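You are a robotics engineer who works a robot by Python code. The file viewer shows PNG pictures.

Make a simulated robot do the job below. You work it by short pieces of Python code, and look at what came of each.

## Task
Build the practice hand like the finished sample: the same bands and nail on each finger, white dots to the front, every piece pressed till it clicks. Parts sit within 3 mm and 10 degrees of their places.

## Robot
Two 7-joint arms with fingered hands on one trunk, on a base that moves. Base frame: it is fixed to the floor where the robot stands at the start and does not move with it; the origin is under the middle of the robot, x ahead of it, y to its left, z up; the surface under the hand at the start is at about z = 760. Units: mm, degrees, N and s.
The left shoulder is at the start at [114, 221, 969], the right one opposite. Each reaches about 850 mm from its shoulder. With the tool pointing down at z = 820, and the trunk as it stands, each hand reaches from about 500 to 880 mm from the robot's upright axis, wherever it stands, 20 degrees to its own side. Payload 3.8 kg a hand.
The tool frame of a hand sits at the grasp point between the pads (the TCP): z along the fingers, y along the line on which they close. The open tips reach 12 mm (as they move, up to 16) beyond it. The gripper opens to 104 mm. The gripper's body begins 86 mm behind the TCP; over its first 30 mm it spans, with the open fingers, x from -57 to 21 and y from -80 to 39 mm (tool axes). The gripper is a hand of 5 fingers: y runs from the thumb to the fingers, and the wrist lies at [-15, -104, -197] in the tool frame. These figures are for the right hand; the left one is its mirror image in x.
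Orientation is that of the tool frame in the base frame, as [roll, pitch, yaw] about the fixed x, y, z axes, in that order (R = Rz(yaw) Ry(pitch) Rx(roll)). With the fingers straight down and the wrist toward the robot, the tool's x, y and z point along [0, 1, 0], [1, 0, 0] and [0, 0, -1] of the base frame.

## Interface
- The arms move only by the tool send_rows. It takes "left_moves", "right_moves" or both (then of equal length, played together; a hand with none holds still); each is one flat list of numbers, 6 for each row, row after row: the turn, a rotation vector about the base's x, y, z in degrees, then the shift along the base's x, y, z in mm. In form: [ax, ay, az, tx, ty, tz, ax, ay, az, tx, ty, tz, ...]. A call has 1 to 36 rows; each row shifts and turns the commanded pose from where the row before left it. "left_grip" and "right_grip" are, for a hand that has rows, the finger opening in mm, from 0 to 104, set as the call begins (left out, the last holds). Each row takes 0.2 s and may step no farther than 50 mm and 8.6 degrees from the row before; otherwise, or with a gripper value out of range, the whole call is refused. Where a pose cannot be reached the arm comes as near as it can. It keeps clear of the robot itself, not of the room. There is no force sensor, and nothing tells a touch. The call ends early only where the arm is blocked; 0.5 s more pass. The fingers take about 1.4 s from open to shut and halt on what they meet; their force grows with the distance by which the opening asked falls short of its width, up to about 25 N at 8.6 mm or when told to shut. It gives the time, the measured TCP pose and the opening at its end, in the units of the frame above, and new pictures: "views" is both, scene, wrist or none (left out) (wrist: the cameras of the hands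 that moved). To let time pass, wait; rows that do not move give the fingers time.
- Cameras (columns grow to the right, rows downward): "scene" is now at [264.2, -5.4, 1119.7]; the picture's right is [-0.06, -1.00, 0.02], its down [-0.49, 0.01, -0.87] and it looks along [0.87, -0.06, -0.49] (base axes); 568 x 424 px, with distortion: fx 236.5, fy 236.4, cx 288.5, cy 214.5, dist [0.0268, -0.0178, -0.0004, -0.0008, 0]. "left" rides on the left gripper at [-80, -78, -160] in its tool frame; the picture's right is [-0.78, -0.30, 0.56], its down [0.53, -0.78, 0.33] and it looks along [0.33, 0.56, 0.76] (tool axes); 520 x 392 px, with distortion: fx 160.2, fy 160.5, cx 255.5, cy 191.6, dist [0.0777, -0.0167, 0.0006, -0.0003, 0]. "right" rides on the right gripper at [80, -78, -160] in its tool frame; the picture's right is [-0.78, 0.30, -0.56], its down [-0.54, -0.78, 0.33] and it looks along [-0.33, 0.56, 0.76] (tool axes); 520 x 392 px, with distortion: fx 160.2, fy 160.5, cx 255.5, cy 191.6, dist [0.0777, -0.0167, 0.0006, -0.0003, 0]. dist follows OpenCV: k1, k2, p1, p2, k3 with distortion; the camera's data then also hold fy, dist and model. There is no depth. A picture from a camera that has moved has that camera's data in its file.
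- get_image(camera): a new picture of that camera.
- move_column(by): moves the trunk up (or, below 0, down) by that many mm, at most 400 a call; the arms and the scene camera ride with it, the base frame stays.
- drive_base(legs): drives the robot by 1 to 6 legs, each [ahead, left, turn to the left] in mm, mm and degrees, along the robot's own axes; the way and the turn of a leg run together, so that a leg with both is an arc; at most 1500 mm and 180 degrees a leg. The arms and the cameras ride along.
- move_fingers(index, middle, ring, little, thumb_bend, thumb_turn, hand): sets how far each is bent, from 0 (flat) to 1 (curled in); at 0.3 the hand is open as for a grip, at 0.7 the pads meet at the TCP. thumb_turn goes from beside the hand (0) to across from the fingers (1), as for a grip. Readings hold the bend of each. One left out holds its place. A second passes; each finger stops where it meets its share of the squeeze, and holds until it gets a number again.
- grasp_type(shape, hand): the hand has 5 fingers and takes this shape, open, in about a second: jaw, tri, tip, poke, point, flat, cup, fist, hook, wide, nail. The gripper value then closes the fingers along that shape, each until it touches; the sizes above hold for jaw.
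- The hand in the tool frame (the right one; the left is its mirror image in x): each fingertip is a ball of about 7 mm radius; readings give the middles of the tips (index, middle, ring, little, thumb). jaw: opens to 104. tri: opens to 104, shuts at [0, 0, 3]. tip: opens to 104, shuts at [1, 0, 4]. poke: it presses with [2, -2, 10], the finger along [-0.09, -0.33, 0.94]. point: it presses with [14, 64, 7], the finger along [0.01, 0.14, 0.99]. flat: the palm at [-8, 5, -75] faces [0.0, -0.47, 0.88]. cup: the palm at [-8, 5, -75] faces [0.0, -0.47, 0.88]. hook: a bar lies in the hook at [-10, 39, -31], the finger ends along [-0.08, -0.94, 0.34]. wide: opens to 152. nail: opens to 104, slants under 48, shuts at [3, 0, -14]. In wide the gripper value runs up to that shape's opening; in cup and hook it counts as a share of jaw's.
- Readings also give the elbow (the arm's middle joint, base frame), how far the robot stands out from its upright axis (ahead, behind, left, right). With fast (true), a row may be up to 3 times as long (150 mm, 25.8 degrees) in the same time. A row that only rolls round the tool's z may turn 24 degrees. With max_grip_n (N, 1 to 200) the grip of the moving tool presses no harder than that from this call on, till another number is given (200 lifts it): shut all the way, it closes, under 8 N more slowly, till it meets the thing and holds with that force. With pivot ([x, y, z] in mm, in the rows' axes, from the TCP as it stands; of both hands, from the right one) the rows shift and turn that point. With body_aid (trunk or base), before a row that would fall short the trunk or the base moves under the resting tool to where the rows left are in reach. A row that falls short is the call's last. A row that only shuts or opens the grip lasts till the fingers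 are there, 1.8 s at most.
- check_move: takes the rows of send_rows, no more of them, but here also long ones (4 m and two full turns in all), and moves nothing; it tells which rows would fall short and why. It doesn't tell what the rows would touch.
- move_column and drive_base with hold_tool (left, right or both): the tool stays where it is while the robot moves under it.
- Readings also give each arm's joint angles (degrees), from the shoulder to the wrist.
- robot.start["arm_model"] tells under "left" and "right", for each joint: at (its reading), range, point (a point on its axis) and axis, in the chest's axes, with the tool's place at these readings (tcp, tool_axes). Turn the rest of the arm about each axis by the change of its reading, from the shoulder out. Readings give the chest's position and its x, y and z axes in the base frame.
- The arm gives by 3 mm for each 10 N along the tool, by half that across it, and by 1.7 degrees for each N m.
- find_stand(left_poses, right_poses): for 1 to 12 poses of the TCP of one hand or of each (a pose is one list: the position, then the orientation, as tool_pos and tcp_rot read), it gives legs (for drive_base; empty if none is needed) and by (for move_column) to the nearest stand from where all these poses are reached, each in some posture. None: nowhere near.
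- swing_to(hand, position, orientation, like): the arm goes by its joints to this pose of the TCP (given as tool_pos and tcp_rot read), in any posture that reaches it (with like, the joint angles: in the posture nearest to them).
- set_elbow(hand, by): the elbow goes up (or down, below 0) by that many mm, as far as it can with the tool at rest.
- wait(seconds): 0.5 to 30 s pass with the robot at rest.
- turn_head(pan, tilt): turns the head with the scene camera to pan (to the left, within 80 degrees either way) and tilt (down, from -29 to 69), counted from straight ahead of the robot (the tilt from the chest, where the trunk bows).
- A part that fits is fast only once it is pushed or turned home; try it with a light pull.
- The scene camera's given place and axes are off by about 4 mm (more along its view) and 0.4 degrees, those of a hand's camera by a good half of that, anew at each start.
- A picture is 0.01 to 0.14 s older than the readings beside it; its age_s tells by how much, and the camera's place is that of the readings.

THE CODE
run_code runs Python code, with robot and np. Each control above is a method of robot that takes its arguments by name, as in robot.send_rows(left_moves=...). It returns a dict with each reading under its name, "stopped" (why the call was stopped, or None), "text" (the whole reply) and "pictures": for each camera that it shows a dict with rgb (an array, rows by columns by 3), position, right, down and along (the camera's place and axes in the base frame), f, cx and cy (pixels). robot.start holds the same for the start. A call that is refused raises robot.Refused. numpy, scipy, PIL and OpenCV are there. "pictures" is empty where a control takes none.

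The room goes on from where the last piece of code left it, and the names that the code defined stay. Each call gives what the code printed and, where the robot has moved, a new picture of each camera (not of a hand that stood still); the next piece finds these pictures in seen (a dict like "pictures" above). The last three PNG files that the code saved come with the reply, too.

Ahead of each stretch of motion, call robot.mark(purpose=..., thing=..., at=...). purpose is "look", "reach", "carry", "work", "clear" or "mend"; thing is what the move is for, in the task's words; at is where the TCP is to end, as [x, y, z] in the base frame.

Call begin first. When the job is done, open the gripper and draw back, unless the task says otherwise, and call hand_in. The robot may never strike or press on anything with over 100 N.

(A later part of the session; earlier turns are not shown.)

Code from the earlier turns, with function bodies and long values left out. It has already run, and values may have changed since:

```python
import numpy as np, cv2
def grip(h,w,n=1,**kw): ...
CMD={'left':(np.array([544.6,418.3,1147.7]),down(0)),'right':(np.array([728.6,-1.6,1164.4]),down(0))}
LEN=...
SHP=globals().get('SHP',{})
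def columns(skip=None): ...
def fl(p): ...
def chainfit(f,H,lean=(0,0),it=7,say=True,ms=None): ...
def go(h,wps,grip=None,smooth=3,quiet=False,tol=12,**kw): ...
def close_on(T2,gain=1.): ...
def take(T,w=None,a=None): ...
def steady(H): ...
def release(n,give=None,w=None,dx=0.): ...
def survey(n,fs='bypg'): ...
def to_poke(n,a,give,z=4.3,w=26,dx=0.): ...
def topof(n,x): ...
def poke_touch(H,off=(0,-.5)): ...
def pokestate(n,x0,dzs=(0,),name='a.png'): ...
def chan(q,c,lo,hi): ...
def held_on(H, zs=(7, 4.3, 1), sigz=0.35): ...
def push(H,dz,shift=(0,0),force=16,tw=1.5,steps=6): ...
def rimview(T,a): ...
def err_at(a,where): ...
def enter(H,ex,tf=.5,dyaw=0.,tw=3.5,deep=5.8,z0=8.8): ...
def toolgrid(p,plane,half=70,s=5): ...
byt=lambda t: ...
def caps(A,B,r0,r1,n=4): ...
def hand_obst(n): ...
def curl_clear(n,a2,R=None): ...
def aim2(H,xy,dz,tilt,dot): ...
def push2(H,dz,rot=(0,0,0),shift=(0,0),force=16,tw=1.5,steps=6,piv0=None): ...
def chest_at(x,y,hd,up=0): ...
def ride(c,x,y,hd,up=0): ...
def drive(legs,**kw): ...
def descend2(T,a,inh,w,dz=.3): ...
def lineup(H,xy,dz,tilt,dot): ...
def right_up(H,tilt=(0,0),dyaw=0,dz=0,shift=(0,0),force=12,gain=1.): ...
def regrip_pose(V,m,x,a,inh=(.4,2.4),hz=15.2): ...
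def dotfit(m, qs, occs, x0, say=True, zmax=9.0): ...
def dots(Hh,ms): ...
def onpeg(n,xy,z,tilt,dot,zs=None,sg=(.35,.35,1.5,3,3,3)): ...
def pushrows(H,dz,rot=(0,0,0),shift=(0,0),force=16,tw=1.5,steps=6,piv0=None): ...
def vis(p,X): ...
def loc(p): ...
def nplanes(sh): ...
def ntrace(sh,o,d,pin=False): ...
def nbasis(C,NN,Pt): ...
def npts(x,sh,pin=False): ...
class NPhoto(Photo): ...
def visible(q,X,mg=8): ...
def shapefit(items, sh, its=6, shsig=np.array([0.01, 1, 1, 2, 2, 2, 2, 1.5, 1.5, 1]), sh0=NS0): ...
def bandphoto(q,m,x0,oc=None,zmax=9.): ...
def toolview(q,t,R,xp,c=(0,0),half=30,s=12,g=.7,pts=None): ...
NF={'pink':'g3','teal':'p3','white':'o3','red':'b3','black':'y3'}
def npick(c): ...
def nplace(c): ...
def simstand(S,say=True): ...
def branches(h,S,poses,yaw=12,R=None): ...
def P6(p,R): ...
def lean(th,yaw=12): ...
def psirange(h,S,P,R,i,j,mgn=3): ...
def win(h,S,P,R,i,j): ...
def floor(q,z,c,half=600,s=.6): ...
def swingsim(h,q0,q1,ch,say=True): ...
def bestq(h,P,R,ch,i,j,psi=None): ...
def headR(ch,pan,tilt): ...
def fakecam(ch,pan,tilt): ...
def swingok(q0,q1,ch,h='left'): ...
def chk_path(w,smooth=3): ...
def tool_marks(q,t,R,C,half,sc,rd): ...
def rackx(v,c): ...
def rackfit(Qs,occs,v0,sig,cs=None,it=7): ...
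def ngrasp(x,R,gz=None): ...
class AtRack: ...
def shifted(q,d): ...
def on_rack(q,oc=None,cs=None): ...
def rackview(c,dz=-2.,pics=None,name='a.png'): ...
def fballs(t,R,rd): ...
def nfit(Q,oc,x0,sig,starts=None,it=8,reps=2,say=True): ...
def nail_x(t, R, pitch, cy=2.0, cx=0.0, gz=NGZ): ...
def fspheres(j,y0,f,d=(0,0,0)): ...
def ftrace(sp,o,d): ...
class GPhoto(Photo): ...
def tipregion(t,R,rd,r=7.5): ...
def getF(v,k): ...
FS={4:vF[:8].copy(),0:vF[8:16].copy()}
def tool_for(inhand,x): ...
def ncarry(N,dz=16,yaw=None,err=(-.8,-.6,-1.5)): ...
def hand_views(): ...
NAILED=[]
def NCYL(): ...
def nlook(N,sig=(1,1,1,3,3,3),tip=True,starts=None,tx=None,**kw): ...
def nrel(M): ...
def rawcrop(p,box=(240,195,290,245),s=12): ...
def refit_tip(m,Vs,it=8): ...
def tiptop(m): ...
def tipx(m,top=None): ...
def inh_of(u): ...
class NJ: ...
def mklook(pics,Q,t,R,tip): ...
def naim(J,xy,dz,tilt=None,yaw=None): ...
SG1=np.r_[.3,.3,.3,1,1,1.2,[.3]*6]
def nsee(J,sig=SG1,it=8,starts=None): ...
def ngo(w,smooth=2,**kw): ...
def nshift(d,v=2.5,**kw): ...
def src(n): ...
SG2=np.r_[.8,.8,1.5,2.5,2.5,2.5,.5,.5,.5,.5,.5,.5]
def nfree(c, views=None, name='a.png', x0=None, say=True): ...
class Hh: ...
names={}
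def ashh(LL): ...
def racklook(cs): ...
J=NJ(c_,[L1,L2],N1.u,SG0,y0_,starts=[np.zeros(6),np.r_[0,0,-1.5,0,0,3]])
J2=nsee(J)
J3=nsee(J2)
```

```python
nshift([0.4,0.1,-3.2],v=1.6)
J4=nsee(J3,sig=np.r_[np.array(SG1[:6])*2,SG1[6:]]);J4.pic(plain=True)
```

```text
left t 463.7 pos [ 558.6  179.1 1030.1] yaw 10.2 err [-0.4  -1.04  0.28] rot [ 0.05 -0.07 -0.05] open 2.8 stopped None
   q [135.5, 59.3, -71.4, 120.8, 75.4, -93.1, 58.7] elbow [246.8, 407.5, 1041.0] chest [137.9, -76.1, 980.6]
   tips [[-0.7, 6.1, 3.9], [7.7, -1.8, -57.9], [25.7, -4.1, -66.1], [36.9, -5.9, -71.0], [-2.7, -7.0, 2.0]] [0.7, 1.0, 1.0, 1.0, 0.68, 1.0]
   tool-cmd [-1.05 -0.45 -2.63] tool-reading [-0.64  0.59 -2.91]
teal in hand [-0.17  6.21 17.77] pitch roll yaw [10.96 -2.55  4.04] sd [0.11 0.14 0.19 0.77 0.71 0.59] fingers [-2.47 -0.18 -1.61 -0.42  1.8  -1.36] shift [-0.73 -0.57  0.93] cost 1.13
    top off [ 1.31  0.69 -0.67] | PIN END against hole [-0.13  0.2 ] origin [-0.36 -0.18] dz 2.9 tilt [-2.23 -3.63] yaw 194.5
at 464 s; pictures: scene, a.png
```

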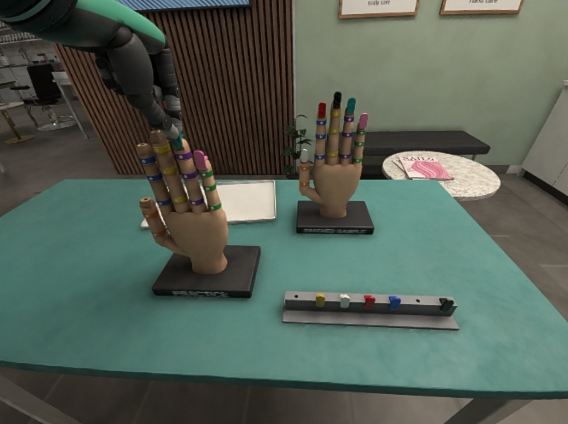

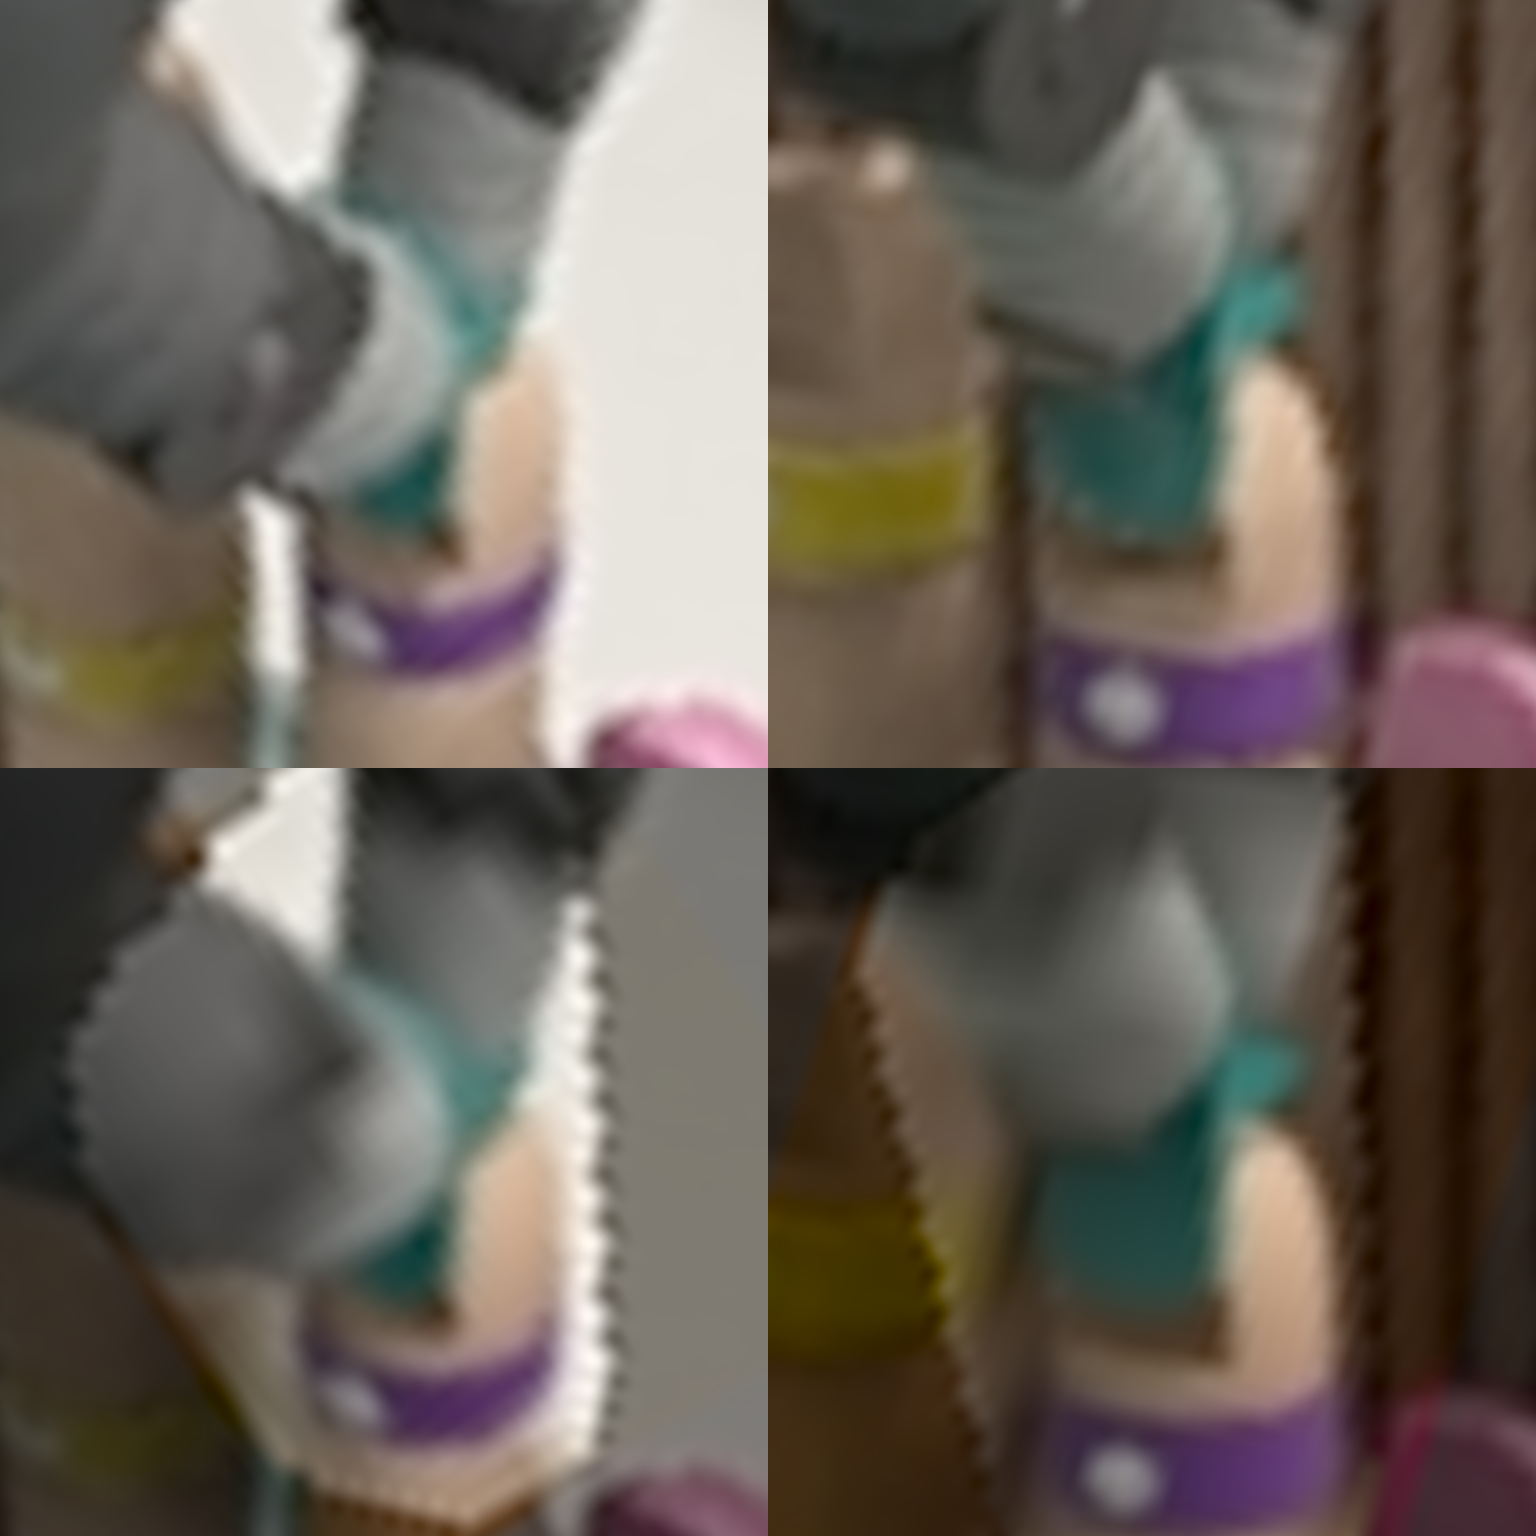

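```python
robot.mark(purpose="work",thing="teal nail",at=fl(CMD['left'][0]+[0,0,-4]))
nshift([-0.4,0.2,-6],v=1.5)
J5=nsee(J4,sig=SG2,starts=[np.zeros(6),np.r_[0,-.5,-2,0,0,0]]);J5.pic(plain=True)
```

```text
left t 465.1 pos [ 557.9  180.1 1028.2] yaw 10.3 err [-0.7  -0.24  4.38] rot [-0.01 -0.28 -0.05] open 3.1 stopped None
   q [139.3, 59.8, -74.5, 121.0, 76.5, -91.8, 59.3] elbow [247.0, 409.1, 1044.7] chest [140.0, -76.1, 974.2]
   tips [[-0.4, 6.9, 3.0], [7.7, -1.8, -57.9], [25.7, -4.1, -66.1], [36.9, -5.9, -71.0], [-2.1, -6.9, 0.7]] [0.69, 1.0, 1.0, 1.0, 0.68, 1.0]
   tool-cmd [-1.03 -1.8   1.97] tool-reading [-0.33 -1.56 -2.41]
       [ 0.2   6.4  17.59  9.99 -5.72  2.64] 2137
       [ 0.21  6.43 17.46 10.4  -5.52  2.85] 2133
teal in hand [ 0.21  6.43 17.46] pitch roll yaw [10.4  -5.52  2.85] sd [0.13 0.12 0.19 0.7  0.72 0.69] fingers [-2.45 -0.   -1.64 -0.19  2.21 -1.39] shift [-0.56 -0.45 -0.12] cost 1.13
    top off [1.33 0.33 0.13] | PIN END against hole [-0.36  0.12] origin [-0.62 -0.57] dz 1.1 tilt [-2.53 -6.65] yaw 193.3
at 465 s; pictures: scene, a.png
```

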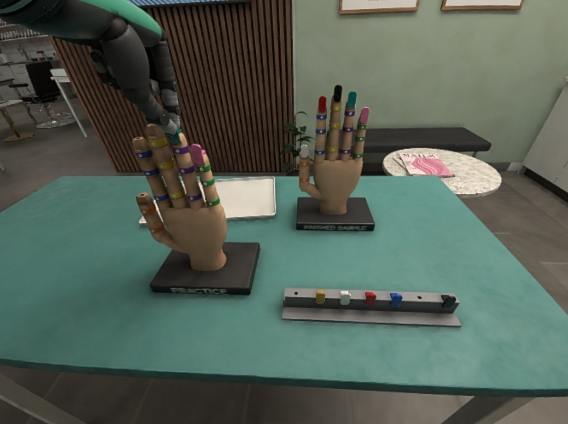

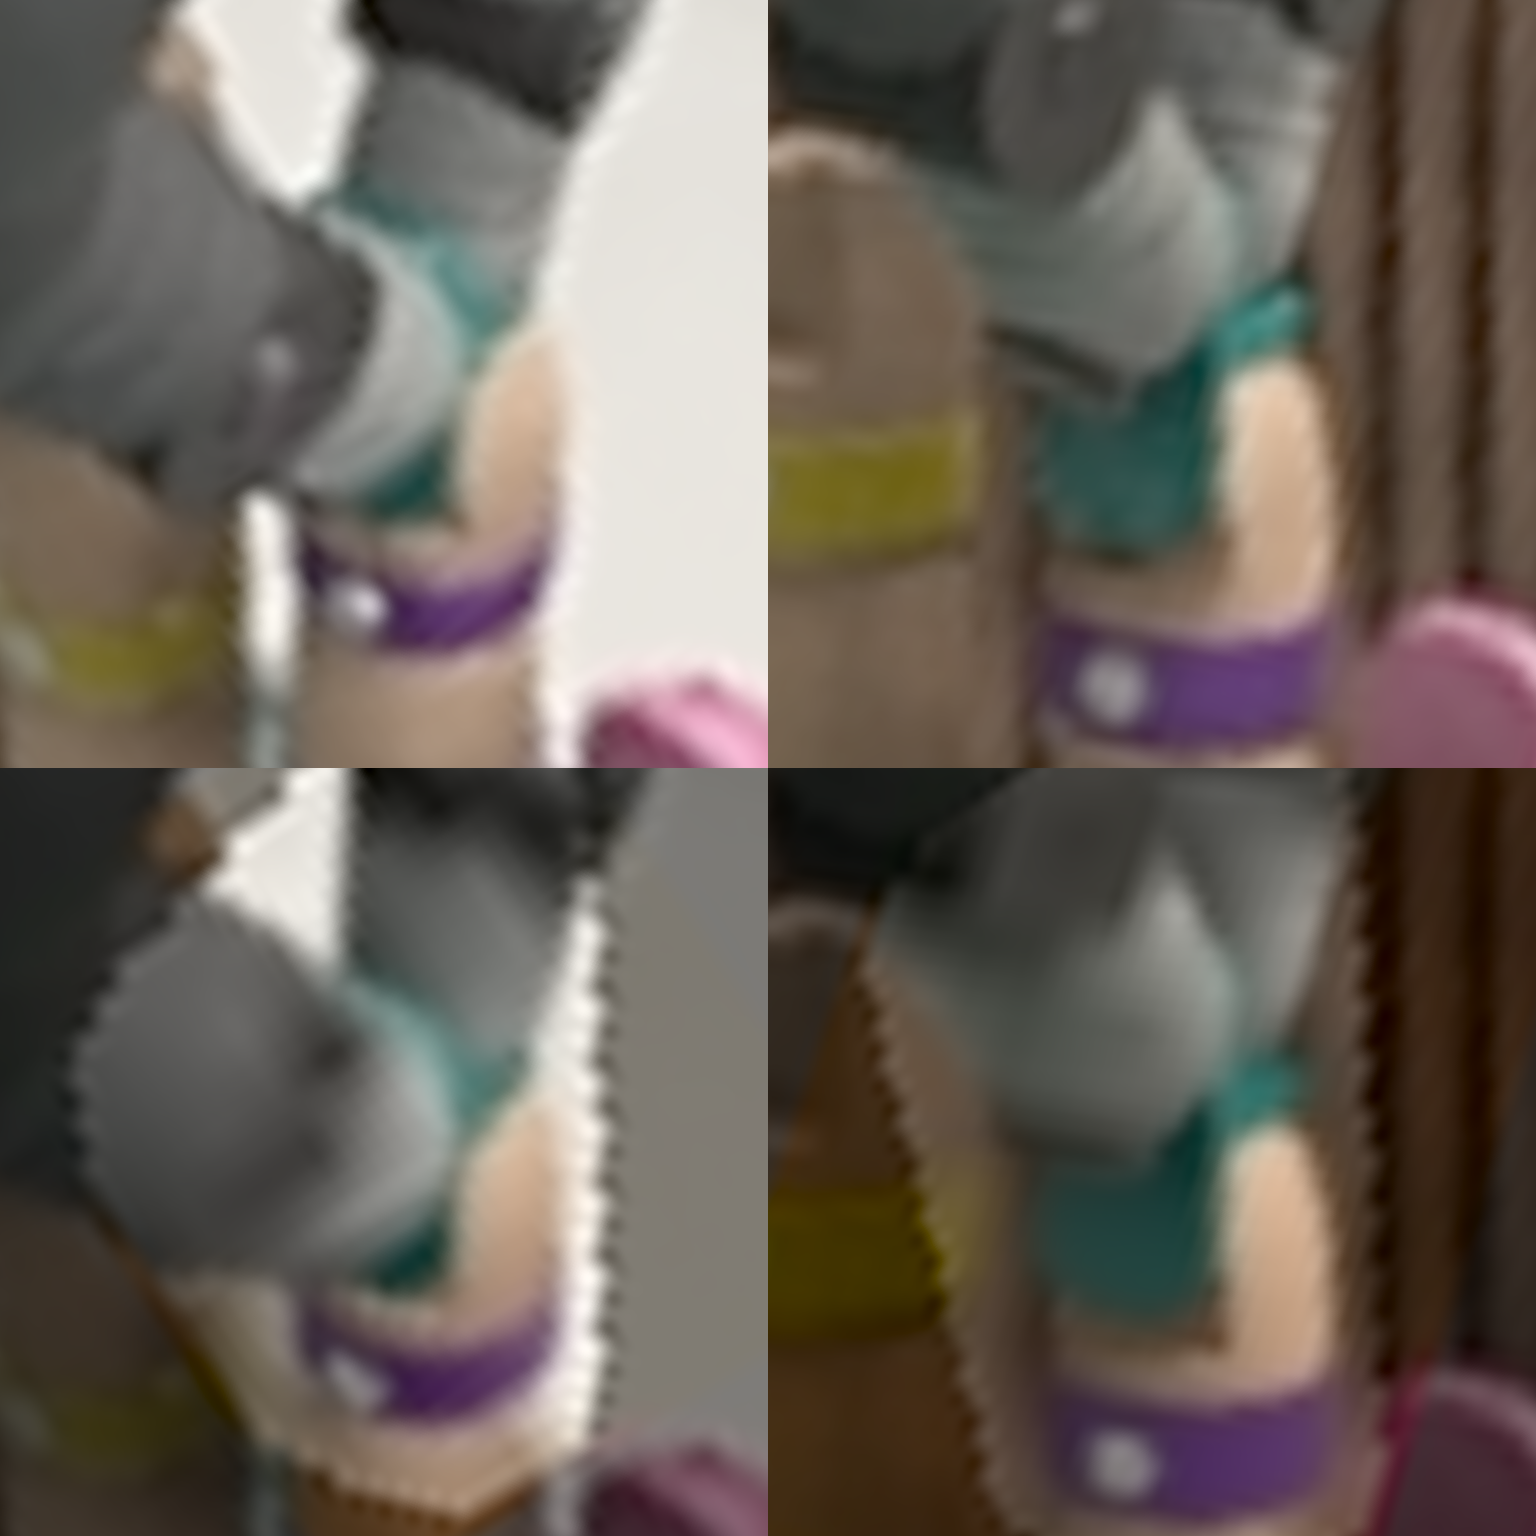

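```python
nshift([0.0,2.0,-1.0],v=.8)
J6=nsee(J5,sig=SG2,starts=[np.zeros(6),np.r_[0,0,0,0,5,0]]);J6.pic(plain=True)
```

```text
left t 465.8 pos [ 557.8  181.2 1028.1] yaw 10.3 err [-0.8  -1.14  5.28] rot [-0.17 -0.52 -0.05] open 3.3 stopped None
   q [139.2, 60.2, -74.5, 121.1, 76.5, -91.6, 59.0] elbow [244.9, 409.7, 1042.5] chest [139.9, -76.3, 974.2]
   tips [[-0.5, 5.7, 4.2], [7.7, -1.8, -57.9], [25.7, -4.1, -66.1], [36.9, -5.9, -71.0], [-2.1, -6.9, 0.7]] [0.69, 1.0, 1.0, 1.0, 0.68, 1.0]
   tool-cmd [-0.49 -1.78  2.09] tool-reading [ 0.31 -0.64 -3.19]
       [-0.14  6.28 16.85 12.3  -5.75  2.96] 2026
       [-0.12  6.33 16.92 12.68 -5.28  2.73] 2017
teal in hand [-0.12  6.33 16.92] pitch roll yaw [12.68 -5.28  2.73] sd [0.13 0.15 0.18 0.86 0.76 0.64] fingers [-2.65  0.38 -1.88  0.11  2.58 -0.97] shift [0.09 0.11 0.1 ] cost 1.09
    top off [ 1.36  1.67 -0.44] | PIN END against hole [-0.19  0.36] origin [-0.24 -0.27] dz 1.3 tilt [-0.44 -6.01] yaw 193.2
at 466 s; pictures: scene, a.png
```

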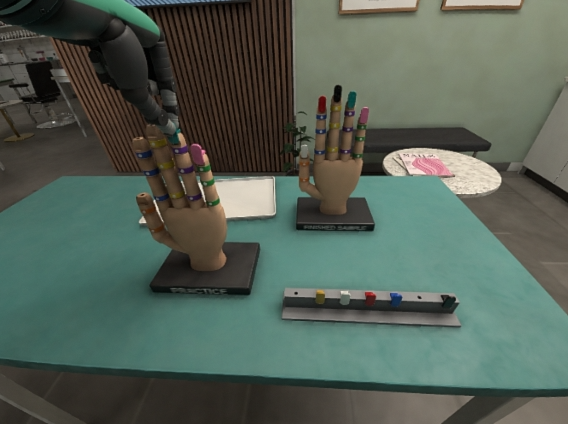

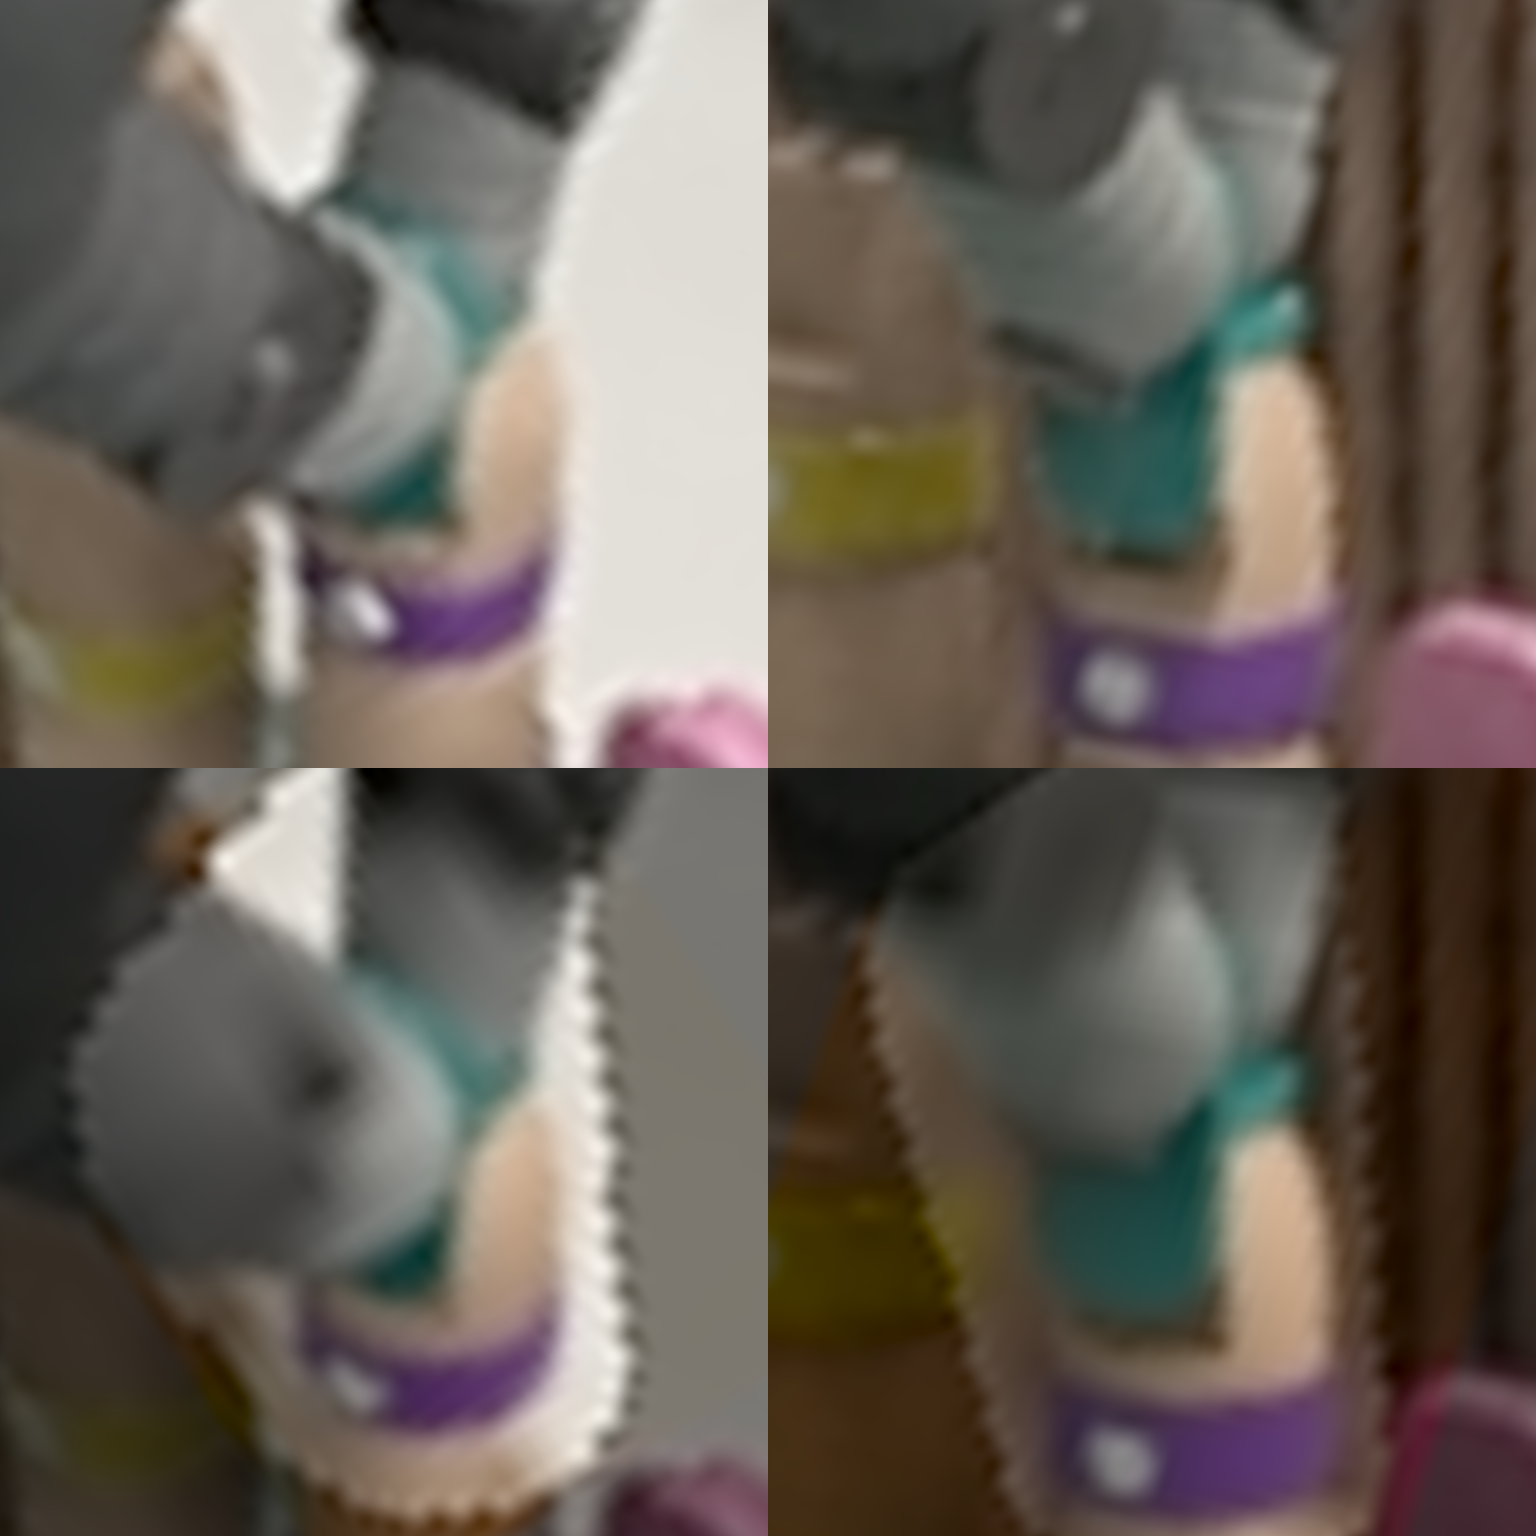

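```python
nshift([0.0,-1.4,7.0],v=2.3)
J7=nsee(J6,sig=SG2,starts=[np.zeros(6),np.r_[0,.4,1.5,0,5,0]]);J7.pic(plain=True)
```

```text
left t 467.0 pos [ 559.4  181.  1028.2] yaw 10.3 err [ 0.8   0.06 -1.62] rot [0.04 0.03 0.05] open 3.3 stopped None
   q [139.3, 59.6, -74.2, 120.4, 76.9, -92.2, 58.7] elbow [243.3, 410.3, 1046.8] chest [140.8, -75.5, 974.9]
   tips [[-0.5, 5.7, 4.2], [7.7, -1.8, -57.9], [25.7, -4.1, -66.1], [36.9, -5.9, -71.0], [-2.8, -6.5, 2.1]] [0.69, 1.0, 1.0, 1.0, 0.68, 1.0]
   tool-cmd [-0.02 -0.2  -3.59] tool-reading [-0.82 -0.26 -1.98]
       [-0.13  5.92 17.88 12.43 -4.94  3.58] 2074
       [-0.08  6.03 18.   12.44 -4.84  3.59] 2076
teal in hand [-0.13  5.92 17.88] pitch roll yaw [12.43 -4.94  3.58] sd [0.12 0.15 0.18 0.75 0.64 0.71] fingers [-2.29  0.53 -1.54 -0.07  2.13 -0.83] shift [-0.64 -0.54  0.12] cost 1.10
    top off [1.2  1.32 0.18] | PIN END against hole [0.12 0.84] origin [0.09 0.24] dz 0.9 tilt [-0.26 -5.72] yaw 194.1
at 467 s; pictures: scene, a.png
```

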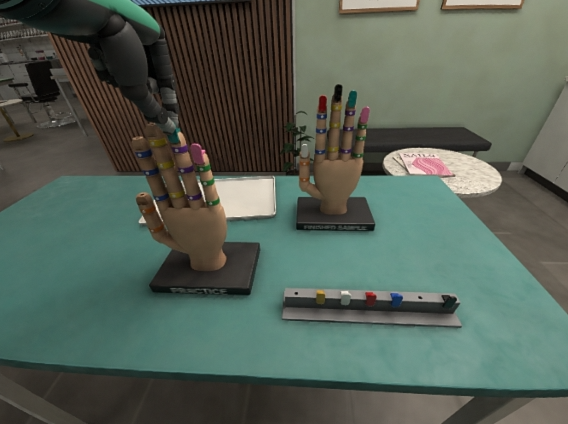

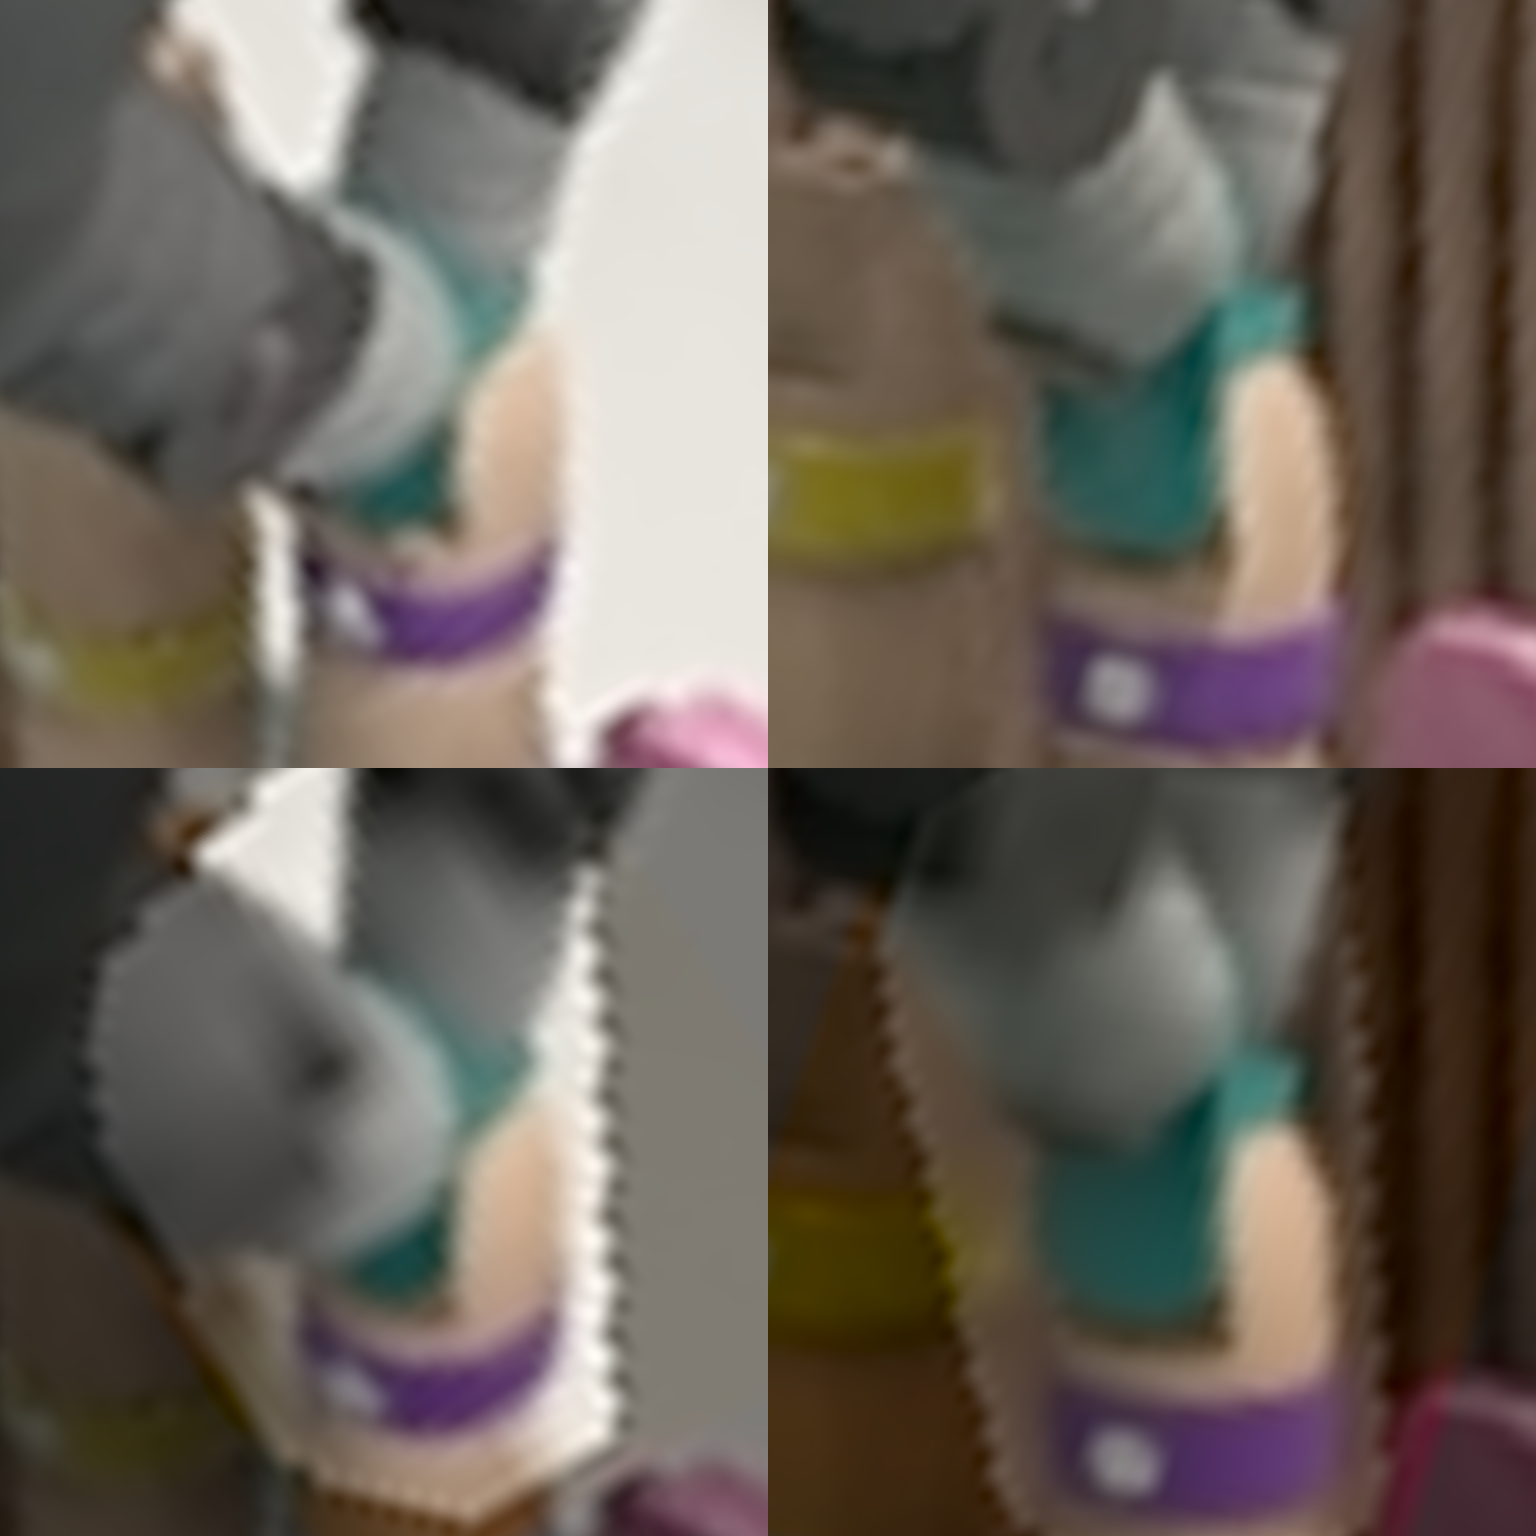

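```python
p0,R0=CMD['left']
robot.mark(purpose="clear",thing="teal nail",at=fl(p0+[-6,-6,30]))
grip('left',14)
go('left',[(p0+[-1,0,12],R0,6),(p0+[-6,-6,30],R0,12)],smooth=2)
NAILED.append('teal');VW=hand_views();v_,x_=nfree('teal',VW)
```

```text
left t 468.3 pos [ 558.9  181.9 1030.6] yaw 10.3 err [0.3  0.96 0.78] rot [-0.04 -0.09 -0.05] open 13.4 stopped None
   q [139.3, 59.5, -74.2, 120.3, 76.9, -92.2, 58.7] elbow [240.7, 406.0, 1044.5] chest [140.6, -75.7, 975.1]
   tips [[-0.7, 14.0, 3.9], [8.0, -4.2, -53.3], [25.0, -5.7, -61.4], [37.5, -7.5, -66.0], [-0.8, -14.9, 2.7]] [0.64, 0.97, 0.99, 1.0, 0.65, 1.0]
left t 469.8 pos [ 553.6  175.  1059.3] yaw 10.4 err [ 1.    0.06 -0.52] rot [-0.06  0.01  0.05] open 16.0 stopped None
   q [141.8, 56.4, -72.0, 116.6, 79.1, -95.7, 57.6] elbow [253.1, 400.9, 1058.4] chest [140.6, -75.6, 975.1]
   tips [[-0.7, 14.0, 3.9], [8.8, -2.9, -47.0], [24.0, -6.2, -56.5], [36.3, -8.8, -61.9], [-0.4, -15.6, 2.9]] [0.64, 0.93, 0.95, 0.96, 0.64, 1.0]
   tool-cmd [ 0.43 -0.63 -2.82] tool-reading [-0.56 -0.69 -2.3 ]
teal origin against the top [ 0.06 -0.04  1.39] tilt [-0.61 -5.35] yaw 191.7 sd [0.15 0.14 0.15 0.46 0.49 0.62] top off [0.91 1.06 0.06] cost 1.06
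at 470 s; pictures: scene, left, a.png
```

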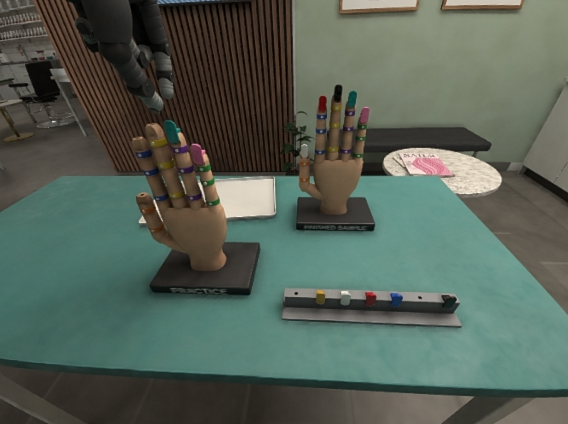

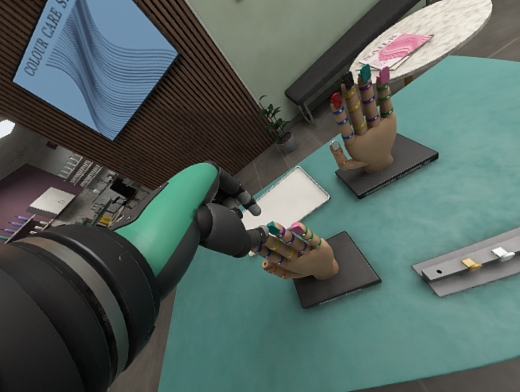

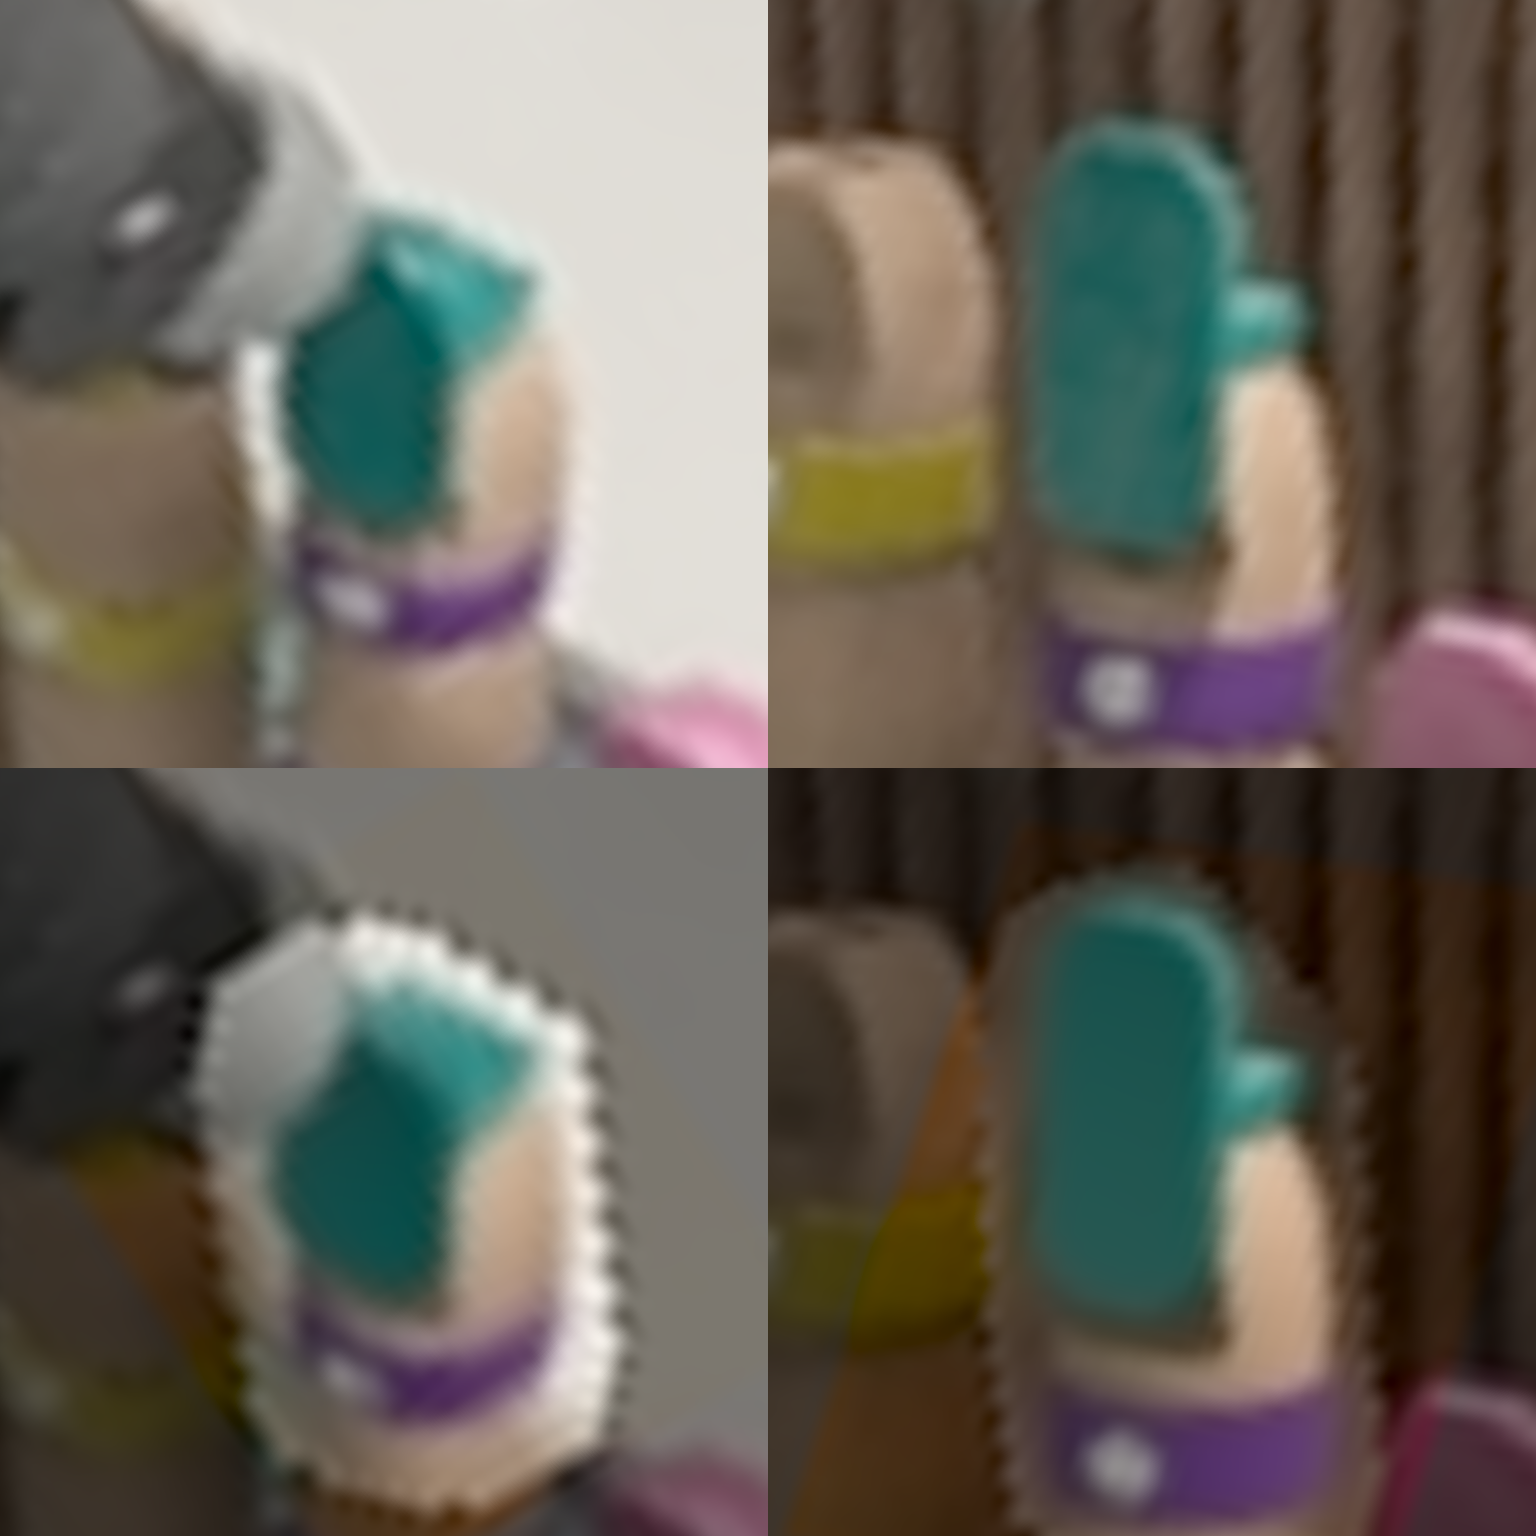

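```python
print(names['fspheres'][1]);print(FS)
pics,Q,t,R=VW;T_=np.array(pics[0]['read']['left_fingertips'])
S0=fspheres(0,T_[0,1],FS[0],np.zeros(3));S4=fspheres(4,T_[4,1],FS[4],np.zeros(3));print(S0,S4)
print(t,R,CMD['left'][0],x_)
# the purple column with the nail masked
def chain2(f,H):
    global columns
    c0=columns;columns=lambda *a,**k:c0(*a,**k)+[(*(tiptop(NF[c])[:2]+[-7,-1.5]),tiptop(NF[c])[2]-12,tiptop(NF[c])[2]+16,7) for c in NAILED]+[(*tiptop(NF[c])[:2],tiptop(NF[c])[2]-1,tiptop(NF[c])[2]+4,7) for c in NAILED]
    try: return chainfit(f,H)
    finally: columns=c0
hh=Hh();hh.Q=Q;hh.t=t;hh.R=R;hh.pics=pics;hh.h='left';hh.n='g3'
for f_ in 'gpyb': chain2(f_,hh)
dots(hh,['g3','p1','p2','p3','y1','y2','y3','b1','b2','b3']);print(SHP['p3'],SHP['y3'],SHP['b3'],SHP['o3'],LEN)
```

```text
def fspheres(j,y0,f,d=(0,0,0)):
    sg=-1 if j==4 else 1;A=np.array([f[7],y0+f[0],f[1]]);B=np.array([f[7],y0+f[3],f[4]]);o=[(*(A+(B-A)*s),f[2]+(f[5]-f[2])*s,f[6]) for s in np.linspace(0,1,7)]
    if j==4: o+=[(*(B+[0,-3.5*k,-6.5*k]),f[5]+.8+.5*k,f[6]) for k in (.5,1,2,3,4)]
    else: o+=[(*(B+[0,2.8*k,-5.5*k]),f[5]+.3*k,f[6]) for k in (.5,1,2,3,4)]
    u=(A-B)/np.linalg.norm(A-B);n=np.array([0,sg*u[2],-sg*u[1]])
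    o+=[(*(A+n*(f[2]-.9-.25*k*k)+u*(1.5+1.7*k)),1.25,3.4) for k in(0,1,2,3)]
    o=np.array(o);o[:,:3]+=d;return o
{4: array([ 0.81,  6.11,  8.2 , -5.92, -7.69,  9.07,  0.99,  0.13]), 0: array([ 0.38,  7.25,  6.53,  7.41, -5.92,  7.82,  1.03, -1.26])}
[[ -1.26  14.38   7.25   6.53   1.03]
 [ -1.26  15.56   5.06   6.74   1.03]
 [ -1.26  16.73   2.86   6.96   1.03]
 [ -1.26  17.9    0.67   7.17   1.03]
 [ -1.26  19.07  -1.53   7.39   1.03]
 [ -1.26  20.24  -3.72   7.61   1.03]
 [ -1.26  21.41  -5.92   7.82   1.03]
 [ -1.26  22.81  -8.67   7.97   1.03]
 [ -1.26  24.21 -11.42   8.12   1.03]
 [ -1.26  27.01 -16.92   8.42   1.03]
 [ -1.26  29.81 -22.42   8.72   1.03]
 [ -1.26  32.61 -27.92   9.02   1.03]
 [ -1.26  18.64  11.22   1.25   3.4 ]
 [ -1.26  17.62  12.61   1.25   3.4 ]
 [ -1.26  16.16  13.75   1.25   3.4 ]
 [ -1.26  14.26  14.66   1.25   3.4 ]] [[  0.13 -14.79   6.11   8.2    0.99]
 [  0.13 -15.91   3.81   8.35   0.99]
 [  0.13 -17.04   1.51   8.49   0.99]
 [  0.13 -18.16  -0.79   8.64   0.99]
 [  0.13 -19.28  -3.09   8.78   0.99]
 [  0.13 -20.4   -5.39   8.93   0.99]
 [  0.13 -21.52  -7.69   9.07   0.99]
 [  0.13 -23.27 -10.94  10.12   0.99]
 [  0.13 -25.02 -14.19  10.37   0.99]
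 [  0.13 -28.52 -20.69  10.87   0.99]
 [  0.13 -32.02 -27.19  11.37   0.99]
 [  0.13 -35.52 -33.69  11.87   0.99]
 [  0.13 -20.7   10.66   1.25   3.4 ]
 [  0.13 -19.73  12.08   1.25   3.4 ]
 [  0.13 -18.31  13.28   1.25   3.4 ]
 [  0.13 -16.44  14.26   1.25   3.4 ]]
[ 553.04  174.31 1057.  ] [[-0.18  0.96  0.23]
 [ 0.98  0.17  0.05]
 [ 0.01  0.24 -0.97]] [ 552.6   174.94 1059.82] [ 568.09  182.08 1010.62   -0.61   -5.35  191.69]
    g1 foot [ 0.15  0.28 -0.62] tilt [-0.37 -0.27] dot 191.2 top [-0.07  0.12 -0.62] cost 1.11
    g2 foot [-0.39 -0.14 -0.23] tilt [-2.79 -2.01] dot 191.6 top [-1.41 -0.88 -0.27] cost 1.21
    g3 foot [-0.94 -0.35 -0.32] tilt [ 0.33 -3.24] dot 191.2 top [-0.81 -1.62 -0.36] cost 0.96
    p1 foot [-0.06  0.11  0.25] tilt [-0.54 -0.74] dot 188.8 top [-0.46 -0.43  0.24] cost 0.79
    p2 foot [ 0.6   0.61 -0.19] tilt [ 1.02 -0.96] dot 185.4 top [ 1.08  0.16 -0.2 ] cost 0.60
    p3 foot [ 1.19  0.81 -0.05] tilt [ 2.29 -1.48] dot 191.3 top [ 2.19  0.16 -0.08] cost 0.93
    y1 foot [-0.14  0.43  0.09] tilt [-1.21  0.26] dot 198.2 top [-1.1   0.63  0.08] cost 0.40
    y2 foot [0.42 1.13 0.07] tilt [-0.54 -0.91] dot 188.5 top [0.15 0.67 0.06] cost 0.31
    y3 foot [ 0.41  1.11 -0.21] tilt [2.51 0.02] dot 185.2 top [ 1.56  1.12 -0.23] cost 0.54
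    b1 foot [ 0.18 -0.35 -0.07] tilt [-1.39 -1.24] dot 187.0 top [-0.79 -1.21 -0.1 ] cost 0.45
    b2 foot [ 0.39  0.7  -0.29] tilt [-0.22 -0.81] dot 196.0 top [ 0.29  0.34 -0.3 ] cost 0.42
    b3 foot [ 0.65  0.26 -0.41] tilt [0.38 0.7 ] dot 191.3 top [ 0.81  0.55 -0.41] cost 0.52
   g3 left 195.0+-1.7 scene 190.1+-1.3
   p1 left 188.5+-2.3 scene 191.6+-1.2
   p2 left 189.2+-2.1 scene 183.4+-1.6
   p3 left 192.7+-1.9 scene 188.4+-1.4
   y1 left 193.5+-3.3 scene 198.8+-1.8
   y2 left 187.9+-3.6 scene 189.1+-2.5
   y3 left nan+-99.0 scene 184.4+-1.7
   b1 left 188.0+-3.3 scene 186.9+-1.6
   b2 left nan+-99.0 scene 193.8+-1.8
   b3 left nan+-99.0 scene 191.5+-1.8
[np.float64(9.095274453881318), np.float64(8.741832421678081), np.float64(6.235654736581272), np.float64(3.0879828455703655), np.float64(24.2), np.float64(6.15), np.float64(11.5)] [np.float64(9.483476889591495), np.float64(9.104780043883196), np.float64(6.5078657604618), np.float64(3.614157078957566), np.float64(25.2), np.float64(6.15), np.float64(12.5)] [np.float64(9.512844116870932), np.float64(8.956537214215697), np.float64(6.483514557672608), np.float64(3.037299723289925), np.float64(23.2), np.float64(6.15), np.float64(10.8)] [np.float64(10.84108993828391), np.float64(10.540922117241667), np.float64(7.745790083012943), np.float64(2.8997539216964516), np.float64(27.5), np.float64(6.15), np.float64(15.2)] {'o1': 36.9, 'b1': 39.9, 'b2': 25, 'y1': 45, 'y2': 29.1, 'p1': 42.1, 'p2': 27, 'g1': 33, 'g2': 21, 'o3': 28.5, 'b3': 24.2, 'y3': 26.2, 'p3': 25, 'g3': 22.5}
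at 470 s; pictures: none, as the robot has not moved
```

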